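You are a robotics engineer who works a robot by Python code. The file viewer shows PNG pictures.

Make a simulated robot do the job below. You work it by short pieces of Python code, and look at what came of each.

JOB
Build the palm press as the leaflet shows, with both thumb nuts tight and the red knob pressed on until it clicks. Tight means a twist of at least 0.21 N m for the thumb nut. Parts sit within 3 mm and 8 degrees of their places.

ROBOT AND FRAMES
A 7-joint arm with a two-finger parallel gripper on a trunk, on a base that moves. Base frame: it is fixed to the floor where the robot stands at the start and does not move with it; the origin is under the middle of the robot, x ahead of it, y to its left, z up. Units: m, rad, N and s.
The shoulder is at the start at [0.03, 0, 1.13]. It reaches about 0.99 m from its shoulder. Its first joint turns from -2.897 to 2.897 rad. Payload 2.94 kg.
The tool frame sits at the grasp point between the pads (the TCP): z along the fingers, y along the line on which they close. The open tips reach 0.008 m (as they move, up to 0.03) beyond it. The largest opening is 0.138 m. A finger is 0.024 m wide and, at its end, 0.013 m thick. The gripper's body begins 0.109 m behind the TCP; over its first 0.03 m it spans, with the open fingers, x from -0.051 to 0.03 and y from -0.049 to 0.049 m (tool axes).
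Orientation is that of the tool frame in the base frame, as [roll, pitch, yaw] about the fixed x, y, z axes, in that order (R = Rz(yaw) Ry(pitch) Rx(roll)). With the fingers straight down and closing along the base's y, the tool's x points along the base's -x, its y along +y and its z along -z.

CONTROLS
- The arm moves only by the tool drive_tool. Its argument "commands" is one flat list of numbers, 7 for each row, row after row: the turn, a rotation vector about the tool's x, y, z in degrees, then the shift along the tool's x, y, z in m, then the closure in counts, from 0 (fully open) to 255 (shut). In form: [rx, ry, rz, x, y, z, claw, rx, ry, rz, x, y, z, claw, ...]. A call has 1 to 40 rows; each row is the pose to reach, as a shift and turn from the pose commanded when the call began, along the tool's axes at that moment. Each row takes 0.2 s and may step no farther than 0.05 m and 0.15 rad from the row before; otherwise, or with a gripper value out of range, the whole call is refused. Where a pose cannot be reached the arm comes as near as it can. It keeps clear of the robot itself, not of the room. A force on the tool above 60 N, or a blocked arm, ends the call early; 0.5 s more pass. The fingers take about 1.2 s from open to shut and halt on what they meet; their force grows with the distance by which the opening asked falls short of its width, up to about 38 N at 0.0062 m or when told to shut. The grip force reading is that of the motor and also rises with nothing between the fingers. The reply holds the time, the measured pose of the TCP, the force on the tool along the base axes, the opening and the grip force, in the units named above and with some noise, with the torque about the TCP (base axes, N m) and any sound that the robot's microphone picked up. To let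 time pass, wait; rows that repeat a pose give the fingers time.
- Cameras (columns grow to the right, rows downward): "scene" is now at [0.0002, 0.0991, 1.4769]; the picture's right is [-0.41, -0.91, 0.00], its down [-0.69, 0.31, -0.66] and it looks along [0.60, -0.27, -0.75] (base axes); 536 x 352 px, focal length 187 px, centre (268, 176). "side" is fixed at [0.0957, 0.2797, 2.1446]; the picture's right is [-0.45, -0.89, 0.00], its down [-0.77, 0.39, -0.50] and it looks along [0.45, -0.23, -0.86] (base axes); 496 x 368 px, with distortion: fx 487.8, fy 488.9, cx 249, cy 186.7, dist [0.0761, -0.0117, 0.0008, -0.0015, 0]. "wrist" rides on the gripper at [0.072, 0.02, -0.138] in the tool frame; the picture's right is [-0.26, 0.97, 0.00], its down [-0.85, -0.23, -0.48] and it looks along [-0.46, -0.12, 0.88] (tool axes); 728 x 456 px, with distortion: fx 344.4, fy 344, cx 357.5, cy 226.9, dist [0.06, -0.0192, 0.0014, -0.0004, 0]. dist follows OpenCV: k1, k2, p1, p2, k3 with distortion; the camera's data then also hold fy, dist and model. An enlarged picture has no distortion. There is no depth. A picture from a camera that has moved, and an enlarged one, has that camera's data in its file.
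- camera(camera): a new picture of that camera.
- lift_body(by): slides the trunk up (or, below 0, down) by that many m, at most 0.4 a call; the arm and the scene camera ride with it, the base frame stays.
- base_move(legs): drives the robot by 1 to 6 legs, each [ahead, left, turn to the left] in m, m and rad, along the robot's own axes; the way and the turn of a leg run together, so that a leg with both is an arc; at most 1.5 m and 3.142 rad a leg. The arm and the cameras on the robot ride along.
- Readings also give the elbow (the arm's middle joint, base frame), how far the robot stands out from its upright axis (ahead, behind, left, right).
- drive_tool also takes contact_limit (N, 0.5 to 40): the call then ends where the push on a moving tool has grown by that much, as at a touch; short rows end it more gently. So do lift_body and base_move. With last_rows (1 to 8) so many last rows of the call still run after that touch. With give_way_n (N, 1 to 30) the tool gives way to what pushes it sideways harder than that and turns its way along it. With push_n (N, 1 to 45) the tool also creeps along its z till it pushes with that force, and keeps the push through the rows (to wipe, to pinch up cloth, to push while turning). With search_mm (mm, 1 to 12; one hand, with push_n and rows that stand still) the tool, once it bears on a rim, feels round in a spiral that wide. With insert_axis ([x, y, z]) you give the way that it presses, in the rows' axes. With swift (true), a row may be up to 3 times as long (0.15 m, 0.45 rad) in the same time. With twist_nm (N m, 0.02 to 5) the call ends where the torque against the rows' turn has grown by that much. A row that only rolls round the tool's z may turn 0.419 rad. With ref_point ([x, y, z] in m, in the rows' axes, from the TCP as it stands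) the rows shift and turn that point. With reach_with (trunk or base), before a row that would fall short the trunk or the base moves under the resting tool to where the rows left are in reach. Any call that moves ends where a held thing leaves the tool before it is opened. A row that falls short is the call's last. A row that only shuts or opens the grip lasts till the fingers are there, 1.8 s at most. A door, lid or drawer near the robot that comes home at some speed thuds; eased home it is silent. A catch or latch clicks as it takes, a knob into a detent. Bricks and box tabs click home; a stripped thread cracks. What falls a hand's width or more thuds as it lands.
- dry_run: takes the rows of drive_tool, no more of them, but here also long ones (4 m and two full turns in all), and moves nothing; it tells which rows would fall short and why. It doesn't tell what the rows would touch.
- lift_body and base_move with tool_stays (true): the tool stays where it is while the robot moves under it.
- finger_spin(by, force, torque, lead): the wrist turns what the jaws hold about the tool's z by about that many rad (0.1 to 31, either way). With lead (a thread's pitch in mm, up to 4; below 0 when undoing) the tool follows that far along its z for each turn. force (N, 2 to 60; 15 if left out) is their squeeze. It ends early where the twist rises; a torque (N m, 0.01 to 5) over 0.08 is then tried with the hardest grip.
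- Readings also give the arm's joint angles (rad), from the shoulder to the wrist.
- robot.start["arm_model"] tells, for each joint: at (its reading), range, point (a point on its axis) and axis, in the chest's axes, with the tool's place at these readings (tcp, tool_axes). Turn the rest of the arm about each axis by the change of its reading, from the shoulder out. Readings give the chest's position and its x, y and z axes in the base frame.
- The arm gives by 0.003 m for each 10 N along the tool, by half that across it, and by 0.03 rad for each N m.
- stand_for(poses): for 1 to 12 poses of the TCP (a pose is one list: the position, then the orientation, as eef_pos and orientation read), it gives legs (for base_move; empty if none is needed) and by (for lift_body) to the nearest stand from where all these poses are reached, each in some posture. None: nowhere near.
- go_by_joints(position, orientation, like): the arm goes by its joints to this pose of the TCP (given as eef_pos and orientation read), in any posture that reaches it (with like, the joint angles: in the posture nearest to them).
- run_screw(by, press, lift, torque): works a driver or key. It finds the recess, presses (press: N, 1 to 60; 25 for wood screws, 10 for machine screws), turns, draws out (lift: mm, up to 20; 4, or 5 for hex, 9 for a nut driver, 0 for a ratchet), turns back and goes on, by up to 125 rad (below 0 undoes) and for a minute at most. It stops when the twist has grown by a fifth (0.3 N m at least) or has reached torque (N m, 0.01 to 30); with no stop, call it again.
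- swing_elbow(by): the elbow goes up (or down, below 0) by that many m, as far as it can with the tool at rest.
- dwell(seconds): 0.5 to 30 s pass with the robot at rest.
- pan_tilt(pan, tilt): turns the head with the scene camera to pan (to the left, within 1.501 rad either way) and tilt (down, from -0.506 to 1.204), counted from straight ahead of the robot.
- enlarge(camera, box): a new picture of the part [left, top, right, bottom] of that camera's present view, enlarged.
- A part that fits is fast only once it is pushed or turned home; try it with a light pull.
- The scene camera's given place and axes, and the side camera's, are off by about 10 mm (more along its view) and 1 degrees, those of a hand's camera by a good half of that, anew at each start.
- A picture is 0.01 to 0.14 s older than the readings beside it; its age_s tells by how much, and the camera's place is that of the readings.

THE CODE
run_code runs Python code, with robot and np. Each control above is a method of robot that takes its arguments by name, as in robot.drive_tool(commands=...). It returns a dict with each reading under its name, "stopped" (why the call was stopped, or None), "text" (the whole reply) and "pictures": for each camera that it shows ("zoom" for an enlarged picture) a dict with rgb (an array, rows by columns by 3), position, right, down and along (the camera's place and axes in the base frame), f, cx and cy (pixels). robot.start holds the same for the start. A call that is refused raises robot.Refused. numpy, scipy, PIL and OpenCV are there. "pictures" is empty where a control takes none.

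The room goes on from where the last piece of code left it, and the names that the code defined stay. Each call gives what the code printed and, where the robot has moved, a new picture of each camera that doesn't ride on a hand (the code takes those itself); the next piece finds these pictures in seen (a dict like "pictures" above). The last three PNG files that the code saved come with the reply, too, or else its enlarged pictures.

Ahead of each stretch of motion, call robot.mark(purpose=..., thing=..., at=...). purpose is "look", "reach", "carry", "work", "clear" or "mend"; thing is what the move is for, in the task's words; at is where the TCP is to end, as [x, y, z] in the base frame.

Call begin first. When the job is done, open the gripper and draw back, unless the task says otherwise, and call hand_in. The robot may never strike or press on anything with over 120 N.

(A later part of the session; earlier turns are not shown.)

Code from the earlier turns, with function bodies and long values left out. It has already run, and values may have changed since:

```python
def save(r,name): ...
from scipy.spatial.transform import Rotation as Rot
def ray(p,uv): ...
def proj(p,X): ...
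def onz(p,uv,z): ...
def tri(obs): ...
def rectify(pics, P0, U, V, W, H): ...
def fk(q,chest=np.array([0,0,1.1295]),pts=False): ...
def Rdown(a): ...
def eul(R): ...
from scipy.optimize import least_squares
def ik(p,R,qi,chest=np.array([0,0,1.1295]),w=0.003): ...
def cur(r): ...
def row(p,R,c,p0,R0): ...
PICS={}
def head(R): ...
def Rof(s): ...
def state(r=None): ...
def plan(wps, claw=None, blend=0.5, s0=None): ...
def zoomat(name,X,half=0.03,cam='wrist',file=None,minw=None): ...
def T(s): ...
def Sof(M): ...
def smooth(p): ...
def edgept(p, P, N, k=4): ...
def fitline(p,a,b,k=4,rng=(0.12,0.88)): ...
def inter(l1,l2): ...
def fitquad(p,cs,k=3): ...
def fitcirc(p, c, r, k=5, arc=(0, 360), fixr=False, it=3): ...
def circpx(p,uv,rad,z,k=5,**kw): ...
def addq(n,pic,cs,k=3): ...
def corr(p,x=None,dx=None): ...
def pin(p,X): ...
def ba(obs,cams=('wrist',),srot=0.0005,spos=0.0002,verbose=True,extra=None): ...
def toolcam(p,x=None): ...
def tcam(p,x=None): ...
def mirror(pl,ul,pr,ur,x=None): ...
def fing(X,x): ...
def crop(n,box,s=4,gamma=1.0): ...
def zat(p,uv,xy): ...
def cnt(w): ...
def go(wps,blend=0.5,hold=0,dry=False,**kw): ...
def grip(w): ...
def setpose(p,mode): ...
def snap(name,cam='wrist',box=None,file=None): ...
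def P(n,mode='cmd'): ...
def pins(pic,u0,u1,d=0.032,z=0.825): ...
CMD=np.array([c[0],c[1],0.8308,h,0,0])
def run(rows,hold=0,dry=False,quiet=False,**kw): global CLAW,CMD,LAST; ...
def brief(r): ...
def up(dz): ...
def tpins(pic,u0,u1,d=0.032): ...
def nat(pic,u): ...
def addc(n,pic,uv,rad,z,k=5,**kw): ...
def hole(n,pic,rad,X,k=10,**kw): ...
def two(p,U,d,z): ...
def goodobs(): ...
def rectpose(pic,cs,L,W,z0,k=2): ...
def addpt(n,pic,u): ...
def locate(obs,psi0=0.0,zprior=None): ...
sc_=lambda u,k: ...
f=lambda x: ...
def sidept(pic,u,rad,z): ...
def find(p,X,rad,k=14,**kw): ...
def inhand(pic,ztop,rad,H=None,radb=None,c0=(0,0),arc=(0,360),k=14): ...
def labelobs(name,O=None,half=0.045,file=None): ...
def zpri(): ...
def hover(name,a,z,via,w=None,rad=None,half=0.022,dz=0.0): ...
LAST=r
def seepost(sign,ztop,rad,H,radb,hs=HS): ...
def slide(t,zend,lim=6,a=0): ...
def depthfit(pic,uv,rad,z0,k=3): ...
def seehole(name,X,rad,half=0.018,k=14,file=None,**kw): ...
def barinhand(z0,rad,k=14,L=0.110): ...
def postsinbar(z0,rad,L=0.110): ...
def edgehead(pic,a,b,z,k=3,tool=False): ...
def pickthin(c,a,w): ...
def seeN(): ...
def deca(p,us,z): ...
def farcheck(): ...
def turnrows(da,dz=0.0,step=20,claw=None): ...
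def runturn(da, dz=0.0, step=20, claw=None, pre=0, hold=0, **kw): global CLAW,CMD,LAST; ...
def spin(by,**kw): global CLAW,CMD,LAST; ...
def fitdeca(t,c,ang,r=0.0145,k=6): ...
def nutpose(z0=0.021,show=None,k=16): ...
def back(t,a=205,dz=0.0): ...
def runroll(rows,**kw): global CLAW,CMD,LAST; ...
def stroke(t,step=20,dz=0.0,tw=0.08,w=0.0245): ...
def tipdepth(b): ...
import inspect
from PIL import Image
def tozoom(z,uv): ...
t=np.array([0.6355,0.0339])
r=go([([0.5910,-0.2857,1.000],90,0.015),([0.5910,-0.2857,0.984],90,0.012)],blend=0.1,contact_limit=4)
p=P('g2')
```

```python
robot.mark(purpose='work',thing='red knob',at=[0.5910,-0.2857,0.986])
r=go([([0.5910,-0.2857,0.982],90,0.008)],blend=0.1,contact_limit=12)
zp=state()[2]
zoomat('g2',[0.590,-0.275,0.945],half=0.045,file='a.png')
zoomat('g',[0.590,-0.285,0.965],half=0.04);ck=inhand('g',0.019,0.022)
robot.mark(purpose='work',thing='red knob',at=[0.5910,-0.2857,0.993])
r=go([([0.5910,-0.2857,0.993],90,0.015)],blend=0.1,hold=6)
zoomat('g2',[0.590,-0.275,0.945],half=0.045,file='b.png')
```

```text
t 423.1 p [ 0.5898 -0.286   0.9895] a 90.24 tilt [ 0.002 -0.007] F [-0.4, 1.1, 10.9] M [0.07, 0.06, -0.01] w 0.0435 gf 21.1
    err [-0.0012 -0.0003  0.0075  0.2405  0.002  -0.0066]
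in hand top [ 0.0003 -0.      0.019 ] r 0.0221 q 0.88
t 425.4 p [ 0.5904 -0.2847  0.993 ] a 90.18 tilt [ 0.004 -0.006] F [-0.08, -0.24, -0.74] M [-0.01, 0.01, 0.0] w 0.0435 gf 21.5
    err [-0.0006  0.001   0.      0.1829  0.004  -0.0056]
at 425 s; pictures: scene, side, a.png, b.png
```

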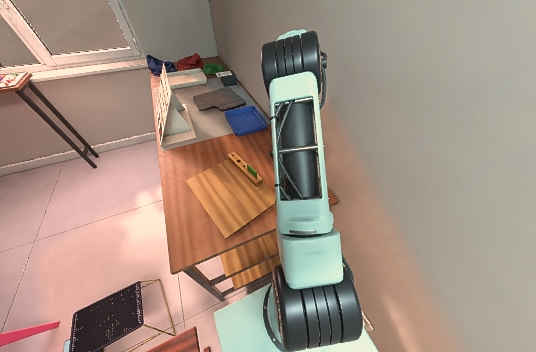

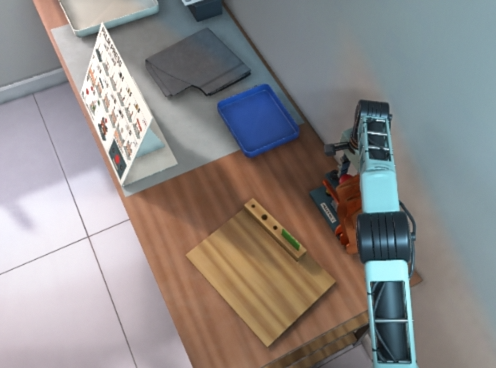

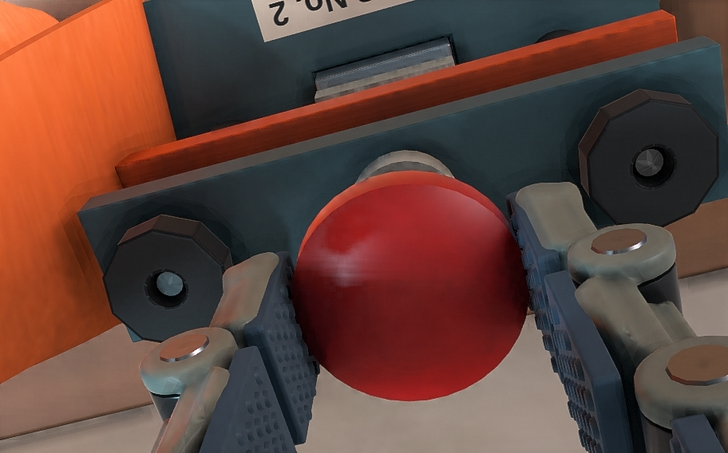

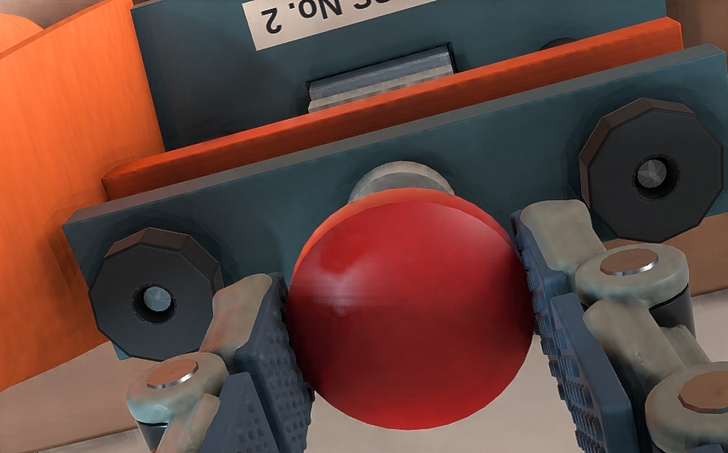

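```python
robot.mark(purpose='clear',thing='red knob',at=[0.5905,-0.2857,1.02])
r=go([([0.5908,-0.2860,0.9892],90,0.015)],blend=0.1)
run([(CMD.copy(),cnt(0.054))],hold=3)
go([([0.5908,-0.2860,1.022],90,0.10)],blend=0.3)
zoomat('knobon',[0.590,-0.28,0.955],half=0.045,file='a.png')
p=P('knobon')
for z in (0.968,0.970,0.972): print(z,find(p,[0.5905,-0.2855,z],0.022,k=10))
print('foot',fitcirc(p,[0.5908,-0.2858,0.916],0.013,k=6,arc=(50,115),fixr=True))
zoomat('sk',[0.590,-0.285,0.94],half=0.05,cam='scene')
ims=[PICS[k]['rgb'] for k in ('w47s','w47e','w9c','w8b')]
g=np.vstack([np.hstack([ims[0],ims[1]]),np.hstack([ims[2],ims[3]])]);Image.fromarray(g).save('b.png')
for k in ('w47s','w47e','w9c','w8b','w26b'):
    p=P(k);print(k,p['position'],p['f'])
```

```text
t 426.0 p [ 0.5894 -0.2868  0.9916] a 90.18 tilt [ 0.004 -0.006] F [0.0, -0.9, -0.6] M [0.0, -0.01, 0.01] w 0.0435 gf 21.7
    err [-0.0014 -0.0008  0.0024  0.1829  0.004  -0.0056]
t 427.2 p [ 0.5893 -0.2868  0.9916] a 90.18 tilt [ 0.004 -0.006] F [0.16, 0.06, -0.34] M [-0.01, 0.0, -0.02] w 0.054 gf 0.1
    err [-0.0015 -0.0008  0.0024  0.1829  0.004  -0.0056]
t 428.4 p [ 0.5886 -0.2856  1.0234] a 90.18 tilt [ 0.002 -0.006] F [-0.4, 1.0, 0.3] M [0.01, 0.01, -0.03] w 0.0544 gf 0.0
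    err [-0.0022  0.0004  0.0014  0.1832  0.002  -0.0056]
0.968 (array([ 0.5909, -0.2864,  0.968 ]), np.float64(0.022239482827995146), np.float64(0.9166666666666666))
0.97 (array([ 0.5911, -0.2857,  0.97  ]), np.float64(0.022011624033329652), np.float64(0.9166666666666666))
0.972 (array([ 0.5912, -0.2849,  0.972 ]), np.float64(0.02178403676012801), np.float64(0.9166666666666666))
foot (array([ 0.5913, -0.2852,  0.916 ]), 0.013, np.float64(1.0))
w47s [ 0.659  -0.2983  1.111 ] 839.1
w47e [ 0.659  -0.2983  1.111 ] 1331.4
w9c [ 0.5935 -0.1305  1.0124] 751.5
w8b [ 0.6187 -0.185   1.0657] 1029.0
w26b [ 0.7153 -0.2424  1.1216] 1509.3
at 428 s; pictures: scene, side, a.png, b.png
```

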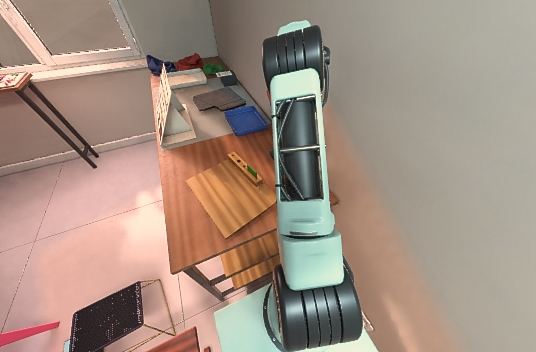

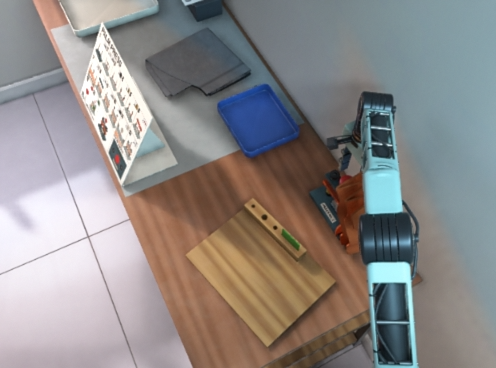

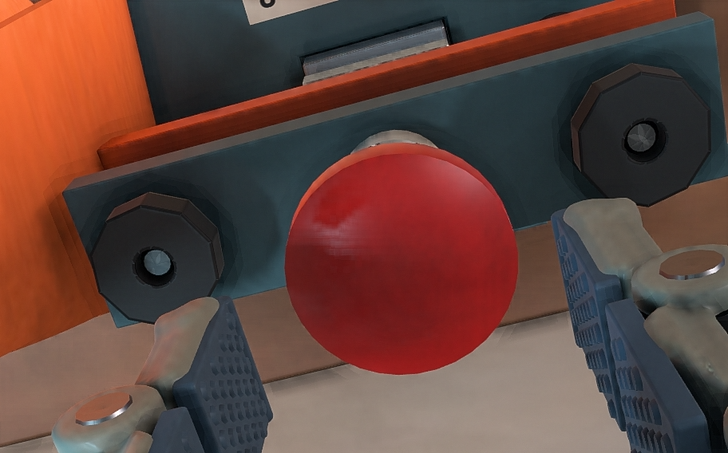

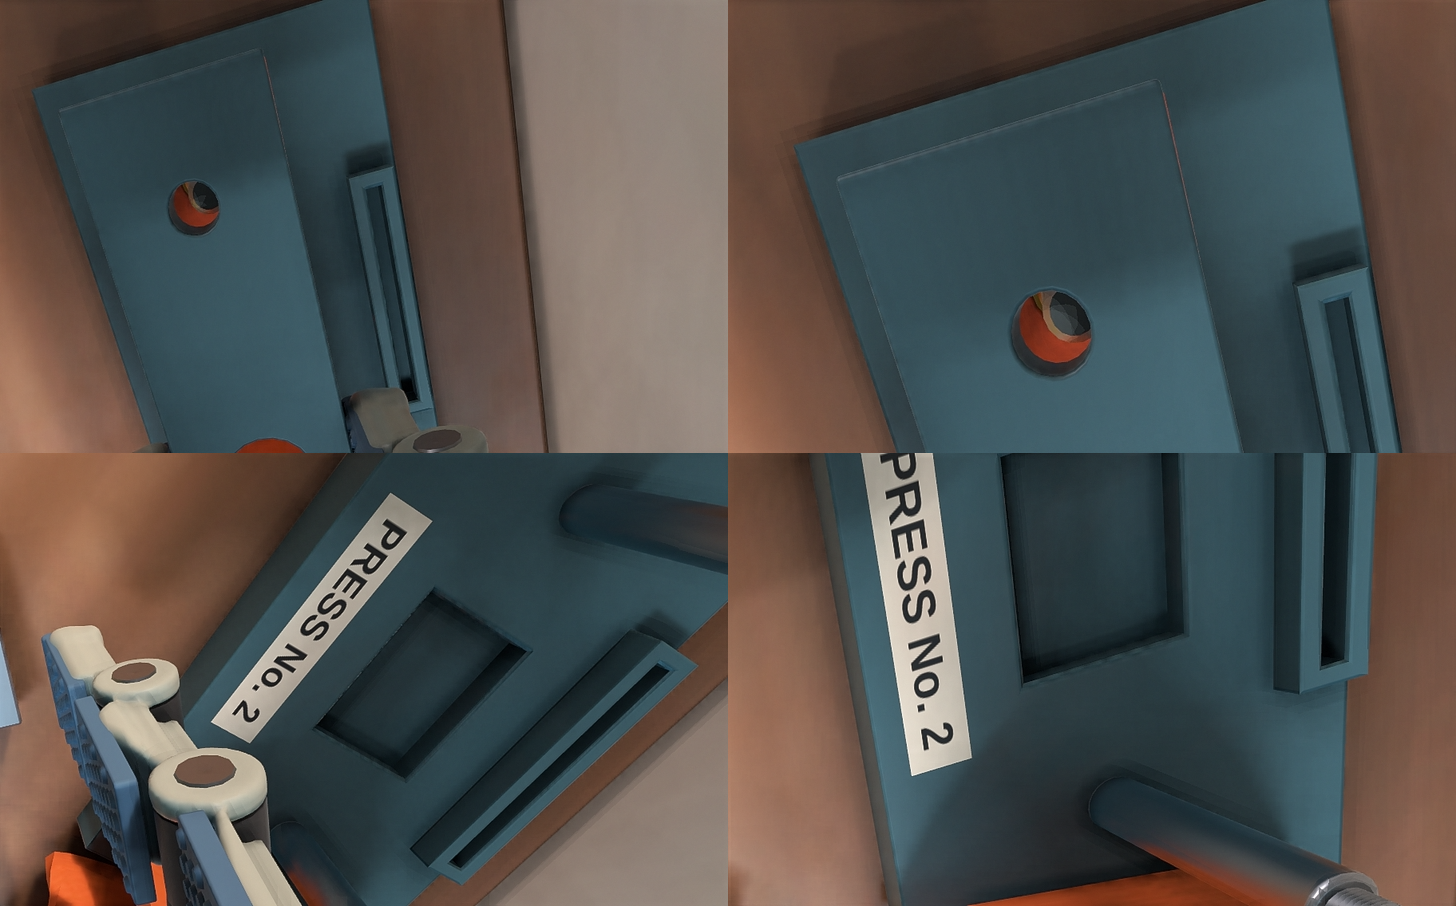

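```python
p=P('w9c')
for f,tp in (([634,176],[661,188]),([413,395],[436,414])):
    X=onz(p,f,0.819);print(X,zat(p,tp,X[:2]))
crop('w9c',[400,150,728,450],4,0.6)
Image.open('c.png').save('a.png')
crop('w8b',[520,100,680,260],6,0.6)
Image.open('c.png').save('b.png')
crop('w47s',[320,130,470,440],4,0.6)
```

```text
[ 0.6273 -0.3216  0.819 ] (np.float64(0.8278158919743563), np.float64(0.0003859587488561019))
[ 0.5479 -0.3215  0.819 ] (np.float64(0.829913216387216), np.float64(0.0008543347897711579))
at 428 s; pictures: a.png, b.png
```

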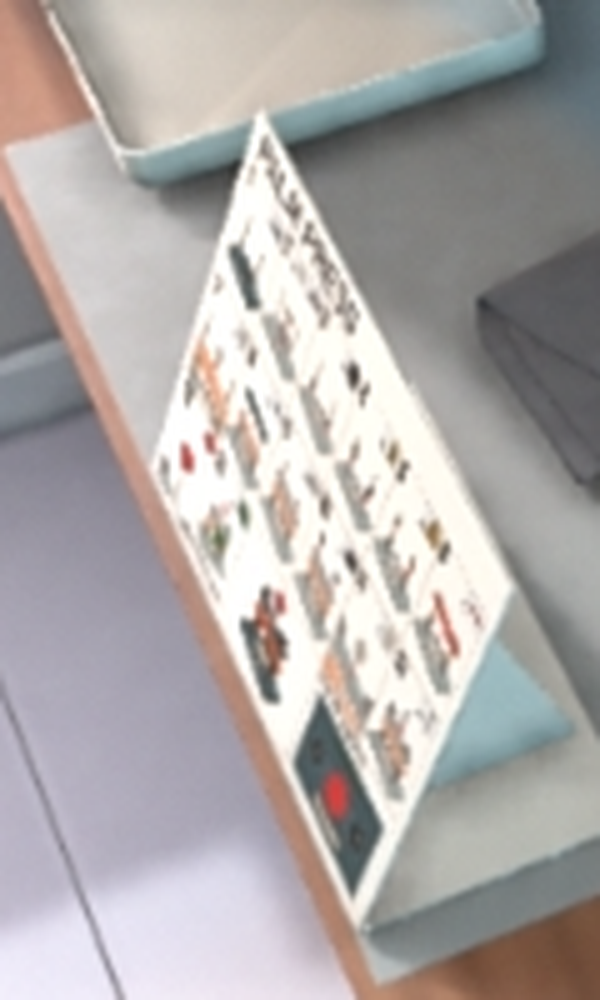

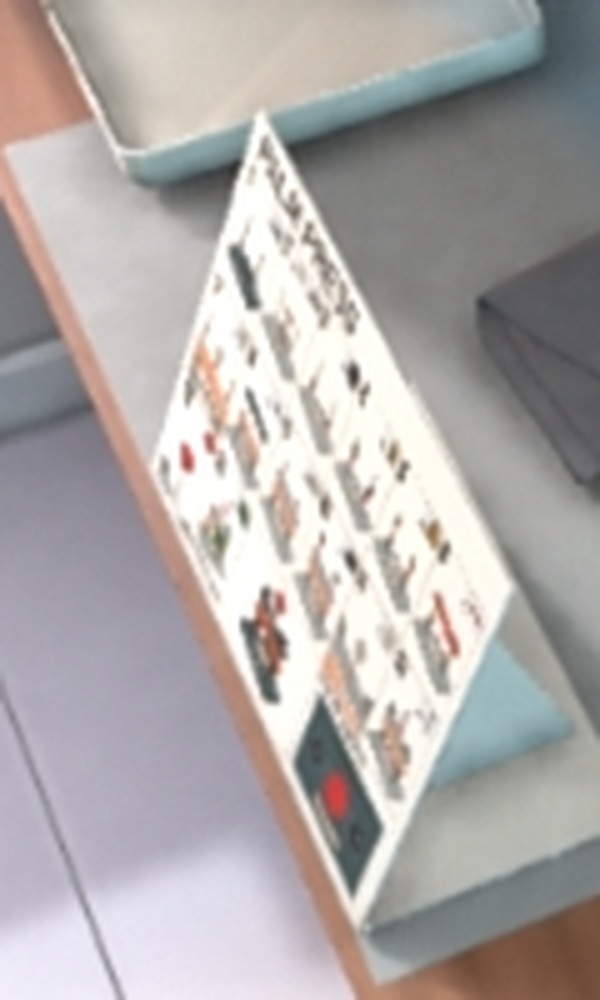

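```python
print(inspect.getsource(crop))
crop('w9c',[400,150,728,450],4,0.6).save('a.png')
crop('w8b',[520,100,680,260],6,0.6).save('b.png')
crop('w47s',[320,130,470,440],4,0.6).save('c.png')
```

```text
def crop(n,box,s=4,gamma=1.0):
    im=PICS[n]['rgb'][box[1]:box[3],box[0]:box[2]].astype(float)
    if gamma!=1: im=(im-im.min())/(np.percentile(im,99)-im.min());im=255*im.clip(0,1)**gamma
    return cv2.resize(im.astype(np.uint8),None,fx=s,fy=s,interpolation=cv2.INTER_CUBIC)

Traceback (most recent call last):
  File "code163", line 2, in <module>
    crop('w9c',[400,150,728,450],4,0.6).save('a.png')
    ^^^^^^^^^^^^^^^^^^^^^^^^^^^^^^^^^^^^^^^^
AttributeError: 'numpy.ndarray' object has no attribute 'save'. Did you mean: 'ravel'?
at 428 s; pictures: none, as the robot has not moved
```

```python
sv=lambda a,f:Image.fromarray(a).save(f)
sv(crop('w9c',[400,150,728,450],3,0.6),'a.png')
sv(crop('w8b',[520,100,680,260],5,0.6),'b.png')
sv(crop('w47s',[320,130,470,440],3,0.6),'c.png')
```

```text
at 428 s; pictures: a.png, b.png, c.png
```

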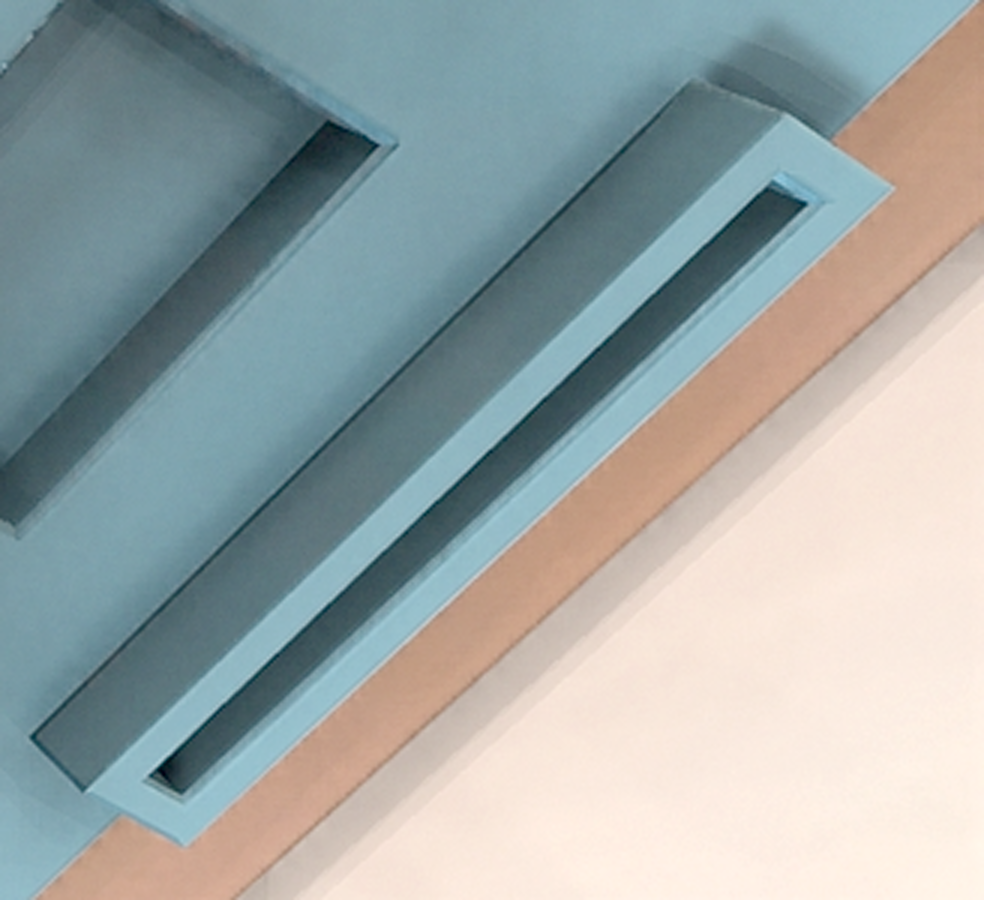

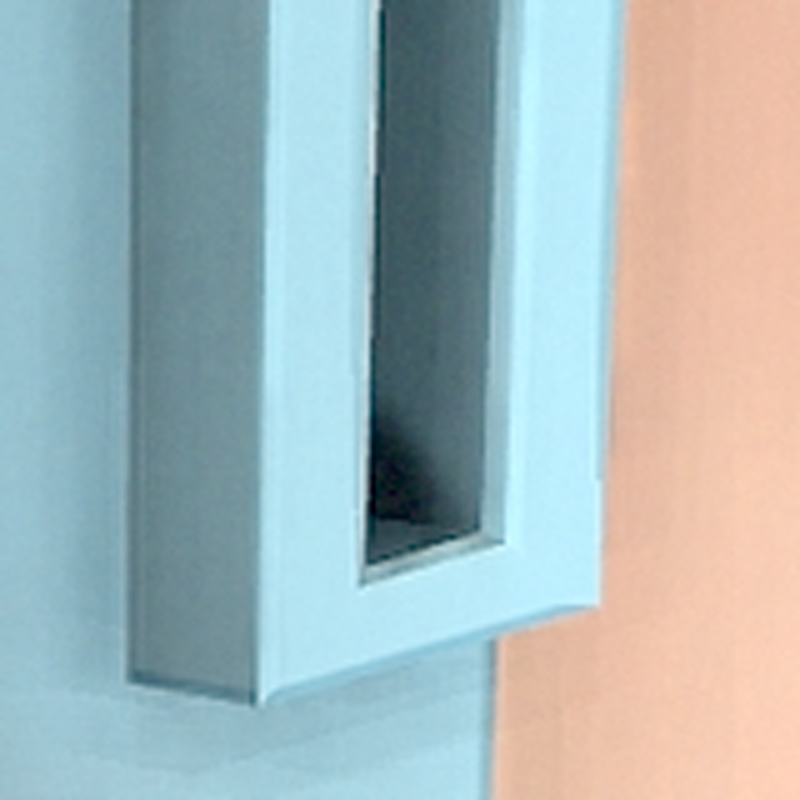

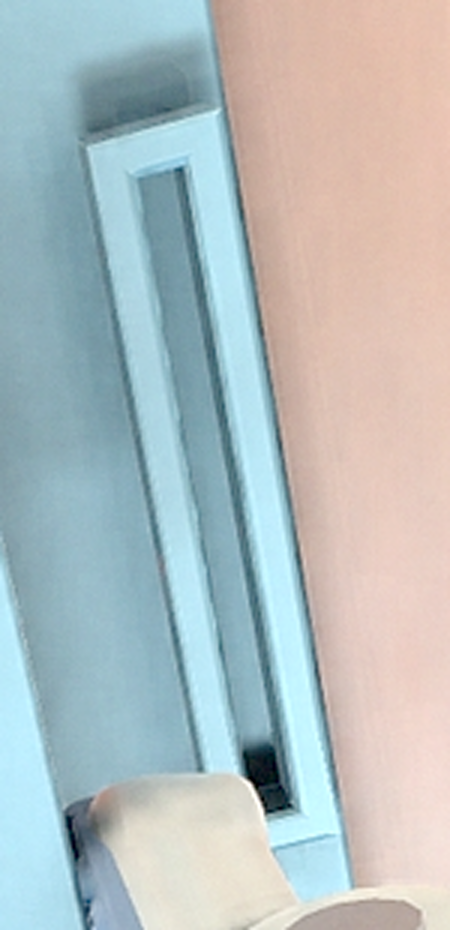

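```python
def uc(box,s,uv): return [box[0]+(uv[0]+0.5)/s-0.5,box[1]+(uv[1]+0.5)/s-0.5]
p=P('w9c');B=[400,150]
for f,tp in (([694,76],[785,112]),([30,738],[86,791])):
    X=onz(p,uc(B,3,f),0.819);print(X,zat(p,uc(B,3,tp),X[:2]))
for z in (0.829,):
    print('w9c outer',[onz(p,uc(B,3,u),z) for u in ([785,112],[894,188],[86,791],[186,847])])
    print('w9c chamfer',[onz(p,uc(B,3,u),z) for u in ([781,170],[828,203],[143,781],[186,803])])
    print('w9c inner',[onz(p,uc(B,3,u),z-0.0008) for u in ([772,181],[808,204],[152,775],[181,794])])
p=P('w8b');B=[520,100]
X=onz(p,uc(B,5,[126,684]),0.819);print(X,zat(p,uc(B,5,[258,707]),X[:2]))
print('w8b outer',[onz(p,uc(B,5,u),0.829) for u in ([258,707],[601,604])],'chamf',[onz(p,uc(B,5,u),0.829) for u in ([357,586],[505,544])],'inner',[onz(p,uc(B,5,u),0.8282) for u in ([366,566],[481,534])])
p=P('w47s');B=[320,130]
print('w47s outer',[onz(p,uc(B,3,u),0.829) for u in ([85,146],[219,107],[338,833])],'chamf',[onz(p,uc(B,3,u),0.829) for u in ([130,174],[190,160],[301,814])])
ims=[PICS[k]['rgb'] for k in ('w39green','w61green','w64green','w9f')]
sv(np.vstack([np.hstack([ims[0],ims[1]]),np.hstack([ims[2],ims[3]])]),'a.png')
for k in ('w39green','w61green','w64green','w9f'):
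    p=P(k);print(k,p['position'],p['f'])
```

```text
[ 0.6271 -0.3206  0.819 ] (np.float64(0.8286124824730238), np.float64(0.00011548554650539676))
[ 0.5472 -0.3208  0.819 ] (np.float64(0.8286347904498559), np.float64(0.0002890705707943086))
w9c outer [array([ 0.6269, -0.3202,  0.829 ]), array([ 0.6269, -0.3344,  0.829 ]), array([ 0.5475, -0.3204,  0.829 ]), array([ 0.5473, -0.3344,  0.829 ])]
w9c chamfer [array([ 0.6233, -0.3244,  0.829 ]), array([ 0.6233, -0.3306,  0.829 ]), array([ 0.5511, -0.3245,  0.829 ]), array([ 0.5512, -0.3303,  0.829 ])]
w9c inner [array([ 0.6224, -0.3255,  0.8282]), array([ 0.6225, -0.3301,  0.8282]), array([ 0.5519, -0.3256,  0.8282]), array([ 0.5516, -0.3299,  0.8282])]
[ 0.5511 -0.3202  0.819 ] (np.float64(0.828828801315944), np.float64(9.181247879606505e-05))
w8b outer [array([ 0.5513, -0.3201,  0.829 ]), array([ 0.5513, -0.334 ,  0.829 ])] chamf [array([ 0.5551, -0.3241,  0.829 ]), array([ 0.555, -0.33 ,  0.829])] inner [array([ 0.5556, -0.3249,  0.8282]), array([ 0.5554, -0.3295,  0.8282])]
w47s outer [array([ 0.6294, -0.322 ,  0.829 ]), array([ 0.6295, -0.336 ,  0.829 ]), array([ 0.5494, -0.3358,  0.829 ])] chamf [array([ 0.6256, -0.326 ,  0.829 ]), array([ 0.6253, -0.3322,  0.829 ]), array([ 0.5528, -0.332 ,  0.829 ])]
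w39green [0.632  0.0413 1.0263] 1481.0
w61green [ 0.684  -0.0693  1.0661] 1242.2
w64green [0.6842 0.0882 1.0262] 1293.3
w9f [ 0.5935 -0.1305  1.0124] 882.2
at 428 s; pictures: a.png
```

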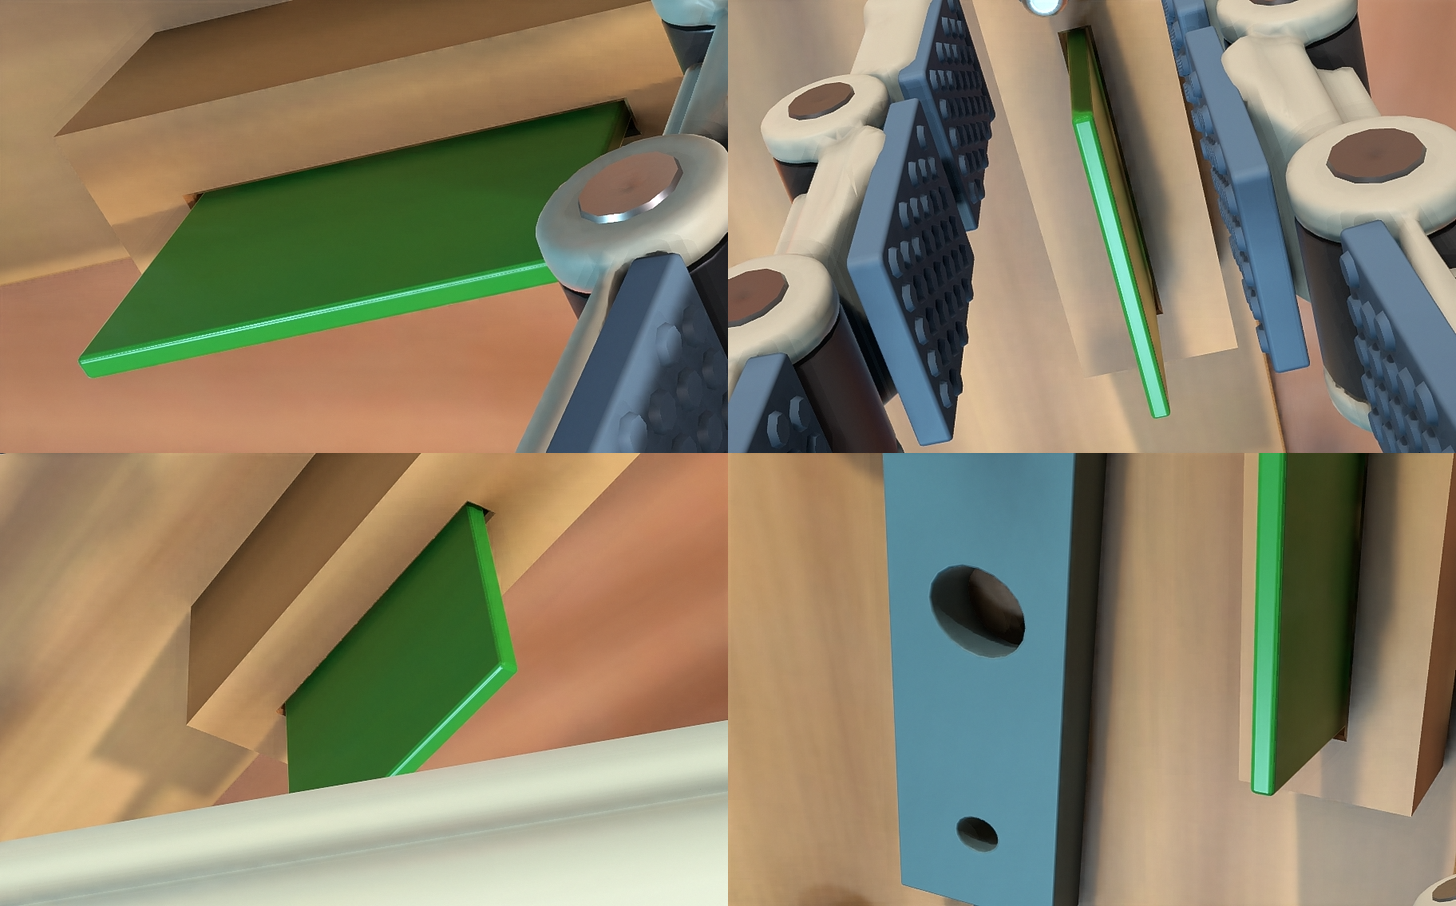

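```python
p39,p61,p64,p9=[P(k) for k in ('w39green','w61green','w64green','w9f')]
near=tri([(p39,[86,367]),(p61,[433,416]),(p9,[535,340])]);far=tri([(p61,[355,119]),(p64,[508,214])])
print(near,far)
print('slot in rack',onz(p61,[331,33],0.8375),onz(p61,[361,26],0.8375),onz(p61,[434,313],0.8375),onz(p64,[467,49],0.8375),onz(p64,[494,60],0.8375),onz(p64,[279,258],0.8375))
print('plate foot',onz(p64,[476,54],0.8375),onz(p61,[349,29],0.8375))
p=P('w47s');print('table edge',onz(p,[503,0],0.801),onz(p,[547,452],0.801))
print(LAST['text'])
```

```text
(array([ 0.5158, -0.0985,  0.8731]), [np.float64(0.0007621312334932833), np.float64(0.0012212333681624905), np.float64(0.001294950899968523)]) (array([ 0.5845, -0.0795,  0.8755]), [np.float64(0.0005113036572139459), np.float64(0.0005113036572139181)])
slot in rack [ 0.5846 -0.0761  0.8375] [ 0.5862 -0.0821  0.8375] [ 0.5161 -0.1011  0.8375] [ 0.5831 -0.0789  0.8375] [ 0.585  -0.0849  0.8375] [ 0.5135 -0.0981  0.8375]
plate foot [ 0.5835 -0.0811  0.8375] [ 0.5855 -0.0797  0.8375]
table edge [ 0.6643 -0.3812  0.801 ] [ 0.5087 -0.3806  0.801 ]
time_s: 428.4
eef_pos: [0.5886, -0.2856, 1.0234]
orientation: [3.136, -0.002, 1.574]
wrist_force: [-0.4, 1.0, 0.3]
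moment: [0.01, 0.01, -0.03]
grip_width: 0.0544
finger_force: 0.0
joint angles: [0.3, 0.822, -0.346, 1.054, 0.265, 1.304, 0.955]
elbow: [0.2974, -0.0951, 1.3584]
joints allow a turn about the tool's z of: [2.269, -4.363]
trunk travel left (down, up): [-0.354, 0.099]
robot x, y, heading: [-0.0038, 0.0021, 0.001]
stands out: [0.638, 0.283, 0.283, 0.338]
chest position: [-0.0006, -0.0001, 1.1337]
chest axes: [[1.0, 0.0, 0.0001], [0.0, 1.0, 0.0], [-0.0001, 0.0, 1.0]]
head pan, tilt: [-0.421, 0.855]
at 428 s; pictures: none, as the robot has not moved
```

```python
TH=np.radians(5)
def tl(a): return (-np.sin(np.radians(a))*TH,np.cos(np.radians(a))*TH)
def uu(a): return np.array([np.cos(np.radians(a)),np.sin(np.radians(a)),0])
A=105.5;cP=np.array([0.550,-0.089,0.860])
zt=Rof(np.r_[0,0,0,A,tl(A)])[:,2];print(zt)
G=cP-0.026*zt;Hh=G-0.095*zt;print(G,Hh)
robot.mark(purpose='reach',thing='green guard plate',at=[float(v) for v in G])
go([([0.578,-0.22,1.022],95,0.2,cnt(0.088),(-0.03,-0.003)),(Hh,A,0.2,None,tl(A))],blend=0.6)
zoomat('hgreen',[0.550,-0.089,0.862],half=0.035,file='a.png')
zoomat('kside',[0.590,-0.285,0.945],half=0.04,file='b.png')
snap('w66','wrist',file='c.png')
```

```text
[ 0.0233 -0.084  -0.9962]
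[ 0.5494 -0.0868  0.8859] [ 0.5472 -0.0788  0.9805]
t 430.4 p [ 0.5452 -0.0773  0.9835] a 105.43 tilt [-0.085 -0.027] F [-0.1, 0.0, 0.5] M [-0.04, 0.0, 0.01] w 0.0879 gf 0.1
    err [-0.002   0.0015  0.003  -0.0666 -0.0007 -0.0038]
at 430 s; pictures: scene, side, a.png, b.png, c.png
```

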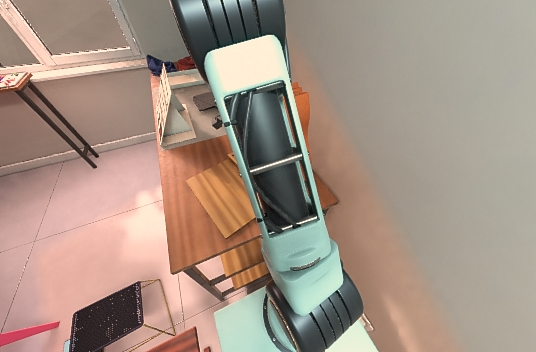

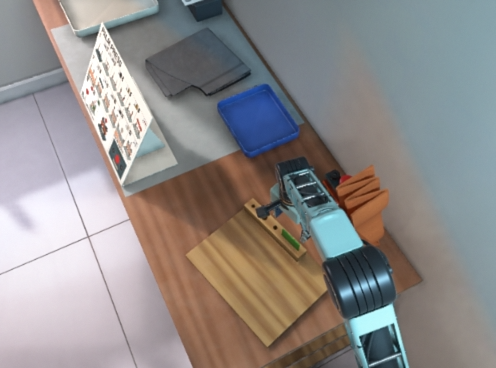

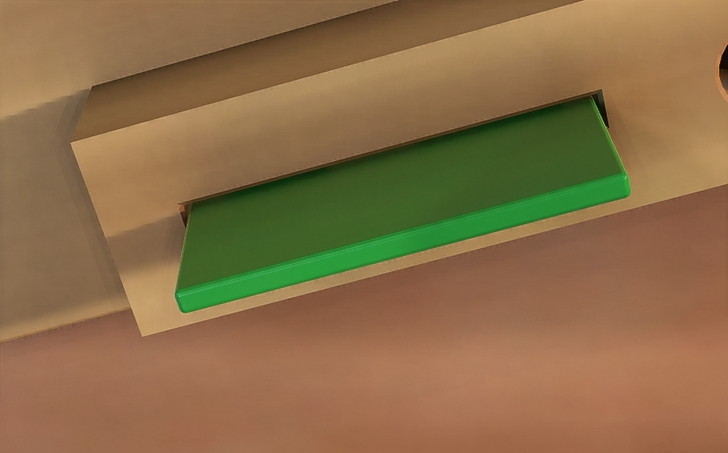

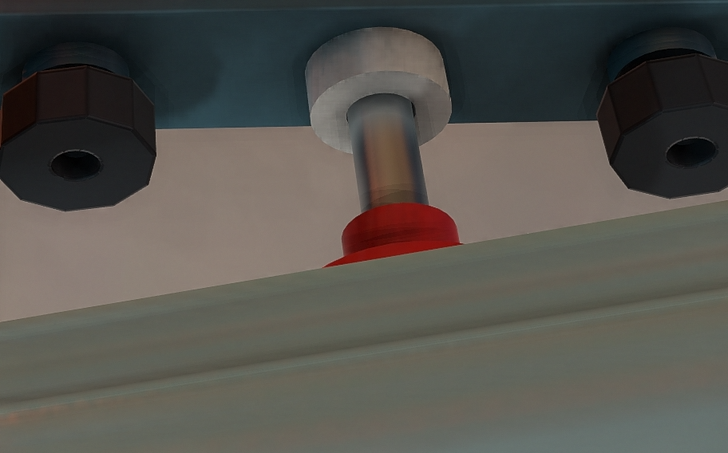

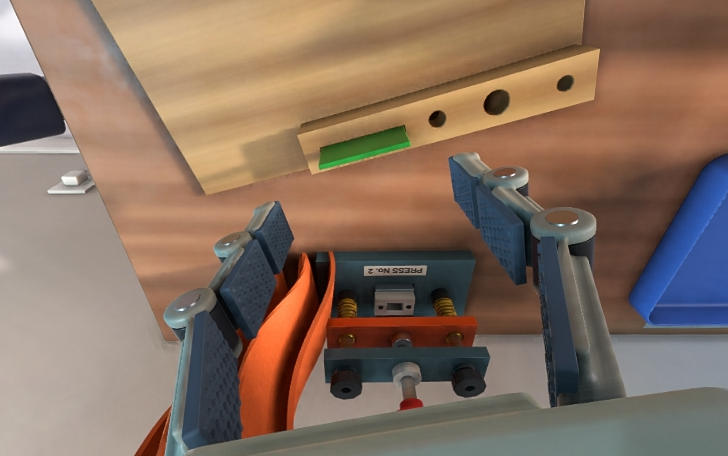

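```python
zoomat('press1',[0.590,-0.285,0.875],half=0.075,file='a.png')
p=P('kside')
cb=fitcirc(p,[0.590,-0.285,0.924],0.013,k=20,arc=(20,160),fixr=True);print('bush top',cb)
c0=onz(p,[380,112],0.924);print(c0,fitcirc(p,c0,0.013,k=6,arc=(0,360),fixr=False))
c1=fitcirc(p,c0,0.013,k=6,arc=(0,360),fixr=False)[0]
print('stem front edge z',zat(p,[397,203],c1[:2]+0.010*np.array([-0.15,0.99])),'bush front edge',zat(p,[380,71],c1[:2]+0.013*np.array([-0.15,0.99])))
p=P('hgreen')
a,b=fitline(p,[178,291],[625,173],k=4);a2,b2=fitline(p,[184,313],[629,196],k=4);a3,b3=fitline(p,[190,204],[592,97],k=3)
l1,l2=fitline(p,[190,204],[176,292],k=4);r1,r2=fitline(p,[594,98],[628,176],k=4)
print(a,b,a2,b2,a3,b3,l1,l2,r1,r2)
for z in (0.872,0.874,0.876):
    E=[onz(p,u,z) for u in ([176,292],[627,172],[183,314],[631,196])];print(z,np.round(E,4).tolist(),np.linalg.norm(E[0]-E[1]),np.mean(E,0))
print('foot',onz(p,[190,204],0.8375),onz(p,[592,97],0.8375),'slot',onz(p,[178,204],0.8375),onz(p,[601,89],0.8375))
for z in (0.874,):
    d=onz(p,b,z)-onz(p,a,z);d2=onz(p,b2,z)-onz(p,a2,z);print(np.degrees(np.arctan2(d[1],d[0])),np.degrees(np.arctan2(d2[1],d2[0])))
```

```text
bush top (array([ 0.5913, -0.2849,  0.924 ]), 0.013, np.float64(0.7638888888888888))
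[ 0.5911 -0.2844  0.924 ] (array([ 0.5913, -0.2849,  0.924 ]), np.float64(0.012970808131733834), np.float64(0.7361111111111112))
stem front edge z (np.float64(0.9471026523476953), np.float64(6.24179094691916e-05)) bush front edge (np.float64(0.9241930633852771), np.float64(0.0007288523848265469))
[178.542  293.0531] [624.996  172.9848] [184.0127 313.0485] [629.0673 196.2562] [189.7491 203.0572] [591.3685  94.6276] [192.777  204.4418] [174.2665 291.7242] [593.7771  98.0972] [626.393  176.7005]
0.872 [[0.5165, -0.0966, 0.872], [0.5834, -0.0781, 0.872], [0.5174, -0.1002, 0.872], [0.5844, -0.0817, 0.872]] 0.06944622196397952 [ 0.5504 -0.0891  0.872 ]
0.874 [[0.5167, -0.0958, 0.874], [0.5831, -0.0774, 0.874], [0.5176, -0.0993, 0.874], [0.584, -0.081, 0.874]] 0.06887407738178604 [ 0.5503 -0.0884  0.874 ]
0.876 [[0.5169, -0.0949, 0.876], [0.5827, -0.0767, 0.876], [0.5177, -0.0985, 0.876], [0.5836, -0.0803, 0.876]] 0.06830193279959246 [ 0.5502 -0.0876  0.876 ]
foot [ 0.5166 -0.0953  0.8375] [ 0.5829 -0.0773  0.8375] slot [ 0.5146 -0.0953  0.8375] [ 0.5843 -0.076   0.8375]
15.669904035403738 15.396140912711129
at 430 s; pictures: a.png
```

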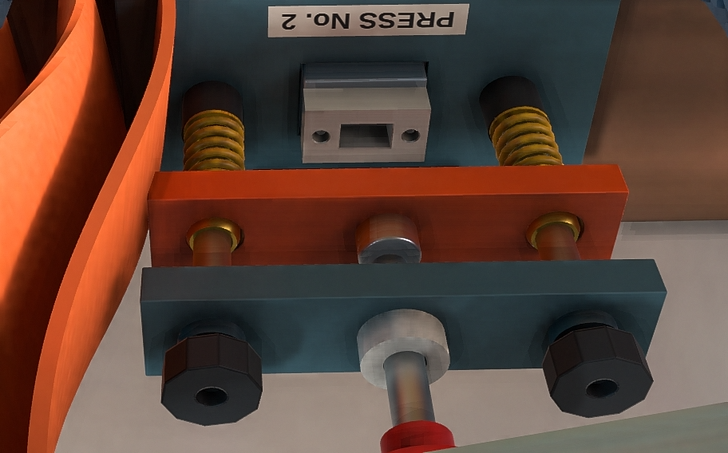

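```python
cP=np.array([0.5498,-0.0888,0.859]);G=cP-0.026*zt
robot.mark(purpose='reach',thing='green guard plate',at=[float(v) for v in G])
go([(G-0.03*zt,A,0.13,cnt(0.082),tl(A)),(G,A,0.06,None,tl(A))],blend=0.5)
zoomat('pre',[0.550,-0.089,0.862],half=0.04,file='a.png')
tc=tcam(PICS['pre']);p=P('pre')
grip(0.0655)
zoomat('g',[0.550,-0.089,0.862],half=0.04,file='b.png')
```

```text
t 432.3 p [ 0.5473 -0.0862  0.887 ] a 105.43 tilt [-0.083 -0.027] F [-0.4, 0.1, 0.4] M [-0.02, -0.01, 0.02] w 0.0819 gf 0.1
    err [-0.0019  0.0004  0.0021 -0.0668  0.0012 -0.0033]
t 433.1 p [ 0.5474 -0.0861  0.8871] a 105.43 tilt [-0.083 -0.027] F [-0.15, -0.23, -0.05] M [0.02, 0.0, -0.01] w 0.0701 gf 21.8
    err [-0.0018  0.0005  0.0022 -0.0668  0.0012 -0.0033]
at 433 s; pictures: scene, side, a.png, b.png
```

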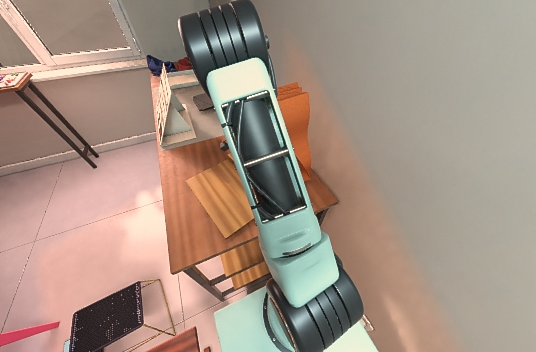

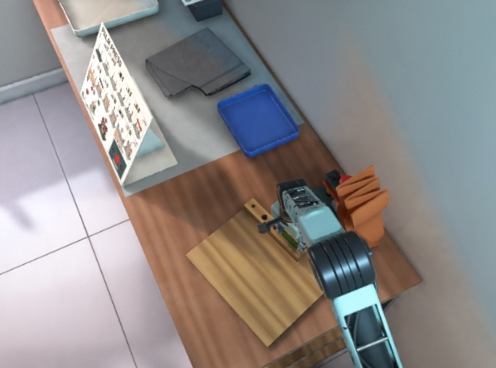

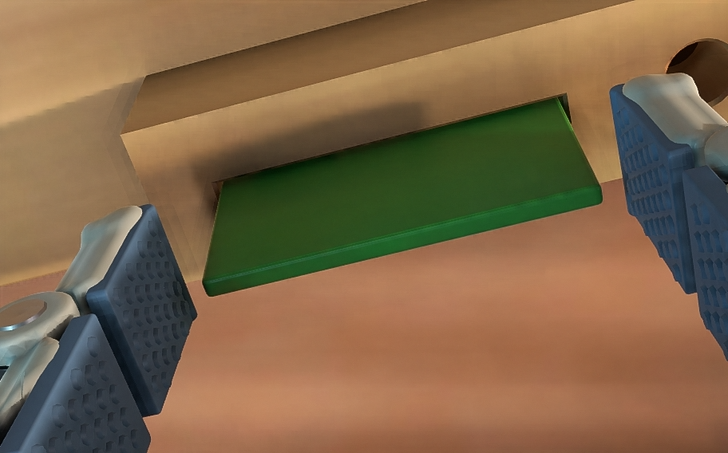

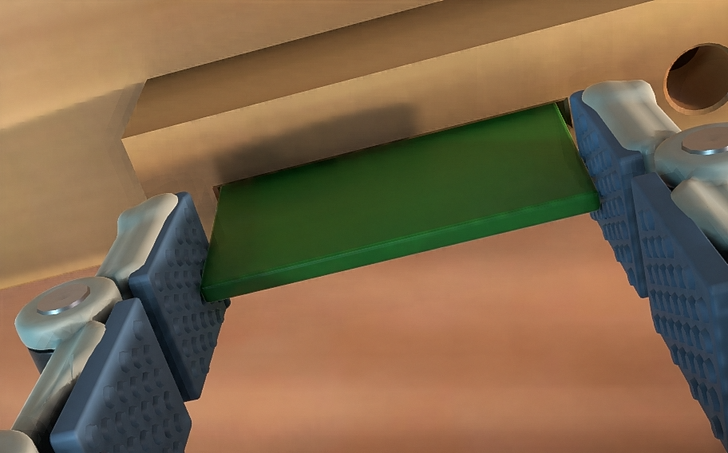

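```python
tc=tcam(PICS['g'])
for z in (0.012,0.014,0.016):
    E=[onz(tc,u,z) for u in ([200,286],[597,190],[204,304],[601,210])];print(z,np.round(E,4).tolist(),np.linalg.norm(E[0]-E[1]))
A2=89.9
robot.mark(purpose='carry',thing='green guard plate',at=[0.590,-0.3268,0.888])
go([(G+[0,0,0.045],A,0.07,None,tl(A)),([0.560,-0.15,1.04],101,0.16,None,tl(101)),([0.580,-0.245,1.075],94,0.16,None,tl(94)),([0.590,-0.3268,1.072],A2,0.14,None,tl(A2)),([0.590,-0.3268,1.005],A2,0.09,None,tl(A2))],blend=0.6)
zoomat('g',[0.590,-0.327,0.955],half=0.04,file='b.png')
snap('w67','wrist',file='a.png')
print([l for l in LAST['text'].split('\n') if 'stands' in l or 'robot x' in l])
```

```text
0.012 [[0.0, -0.0342, 0.012], [-0.0, 0.0348, 0.012], [-0.0035, -0.0347, 0.012], [-0.0038, 0.0349, 0.012]] 0.06898181879846095
0.014 [[-0.0009, -0.0348, 0.014], [-0.001, 0.0351, 0.014], [-0.0045, -0.0354, 0.014], [-0.0047, 0.0351, 0.014]] 0.06988335052129242
0.016 [[-0.0018, -0.0355, 0.016], [-0.0019, 0.0353, 0.016], [-0.0055, -0.036, 0.016], [-0.0057, 0.0354, 0.016]] 0.0707848822441239
t 437.7 p [ 0.5881 -0.3278  1.0063] a 89.96 tilt [-0.086 -0.004] F [0.5, 0.5, 0.1] M [0.02, 0.0, 0.02] w 0.0701 gf 21.6
    err [-0.0019 -0.001   0.0013  0.0632  0.0013 -0.0037]
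['robot x, y, heading: [-0.0038, 0.0021, 0.001]', 'stands out: [0.646, 0.283, 0.283, 0.368]']
at 438 s; pictures: scene, side, b.png, a.png
```

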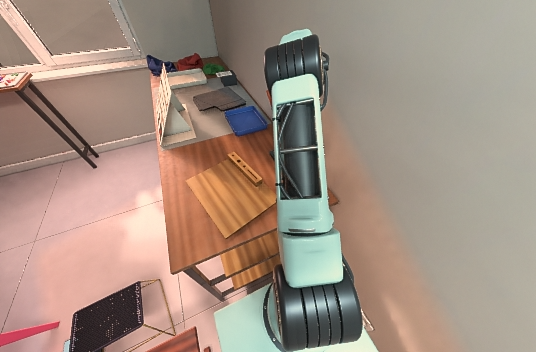

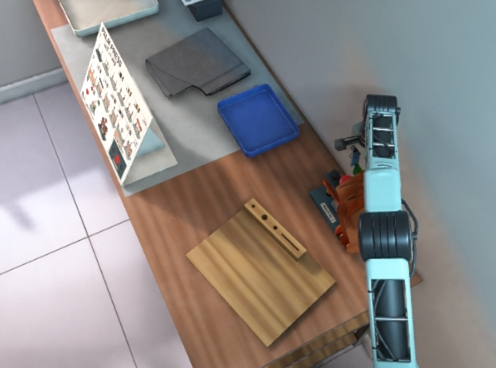

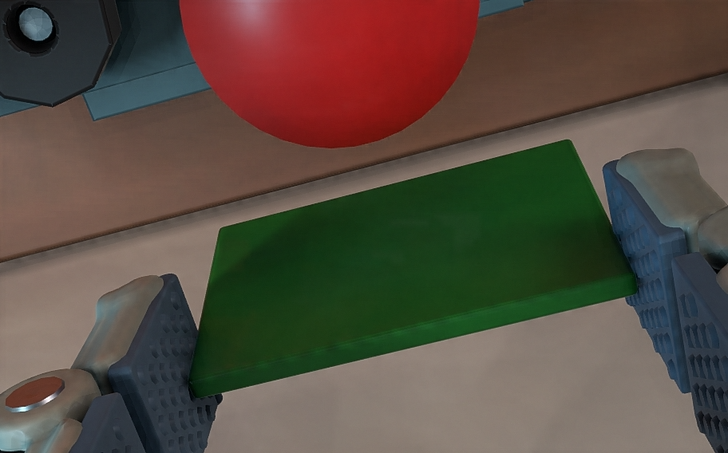

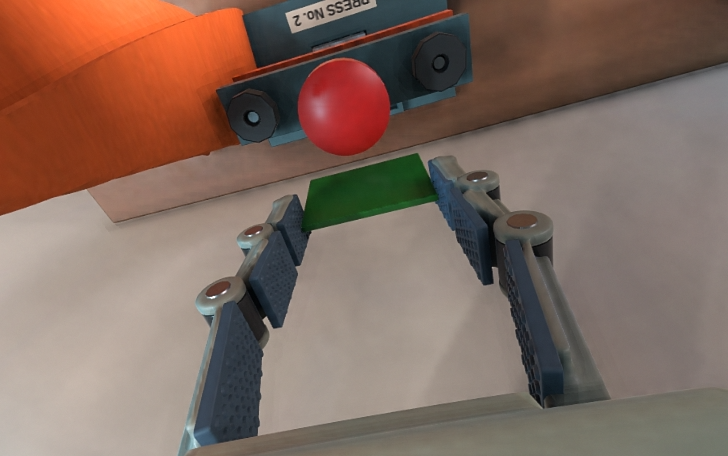

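```python
def platefit(name,guess):
    tc=tcam(PICS[name]);L={k:fitline(tc,*v,k=4) for k,v in guess.items()};L={k:fitline(tc,*v,k=2) for k,v in L.items()}
    def model(x):
        R=Rot.from_rotvec(x[3:6]).as_matrix();H=x[6];o=x[:3];h=0.0349;t=0.0019
        W=lambda a:o+R@np.array(a)
        return dict(bot=(W([t,-h,H]),W([t,h,H])),left=(W([t,-h,H]),W([t,-h,0])),right=(W([t,h,H]),W([t,h,0])),rear=(W([-t,-h,0]),W([-t,h,0]))),W([0,0,H]),R
    def f(x):
        m,_,_=model(x);res=[]
        for k,(a,b) in L.items():
            A_,B_=[proj(tc,X)[0] for X in m[k]];d=(B_-A_)/np.linalg.norm(B_-A_);n=np.array([-d[1],d[0]])
            res+=[(a+(b-a)*s-A_)@n for s in (0.15,0.85)]
        res.append((x[3])/0.01)
        return np.array(res)
    s=least_squares(f,[-0.003,0,0.014,0,0.087,0,0.055],x_scale=1e-3);m,bt,R=model(s.x)
    print('top',s.x[:3],'rot deg',np.degrees(s.x[3:6]),'H',s.x[6],'bottom',bt,'res',s.fun.round(2))
    return s.x,bt,R
gs=dict(bot=([219,228],[571,139]),left=([219,230],[191,382]),right=([572,141],[636,275]),rear=([198,399],[636,294]))
xp,bt,Rp=platefit('g',gs)
Rm=Rof(CMD);print('bottom centre cmd',CMD[:3]+Rm@bt,'down dir',Rm@Rp[:,2],'long dir',Rm@Rp[:,1])
zoomat('sl1',[0.552,-0.333,0.829],half=0.02);zoomat('sl2',[0.628,-0.333,0.829],half=0.02)
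sv(np.vstack([crop('sl1',[0,0,728,453],1,0.7),crop('sl2',[0,0,728,453],1,0.7)]),'a.png')
```

```text
top [-0.003   0.0001  0.0146] rot deg [0.1026 5.5086 0.2084] H 0.054258710753346096 bottom [ 0.0022 -0.      0.0686] res [-0.04  0.04  0.03 -0.02  0.06 -0.05  0.03 -0.03  0.18]
bottom centre cmd [ 0.59   -0.3305  0.9365] down dir [-0.0016  0.0089 -1.    ] long dir [ 1.     -0.0054 -0.0016]
at 438 s; pictures: a.png
```

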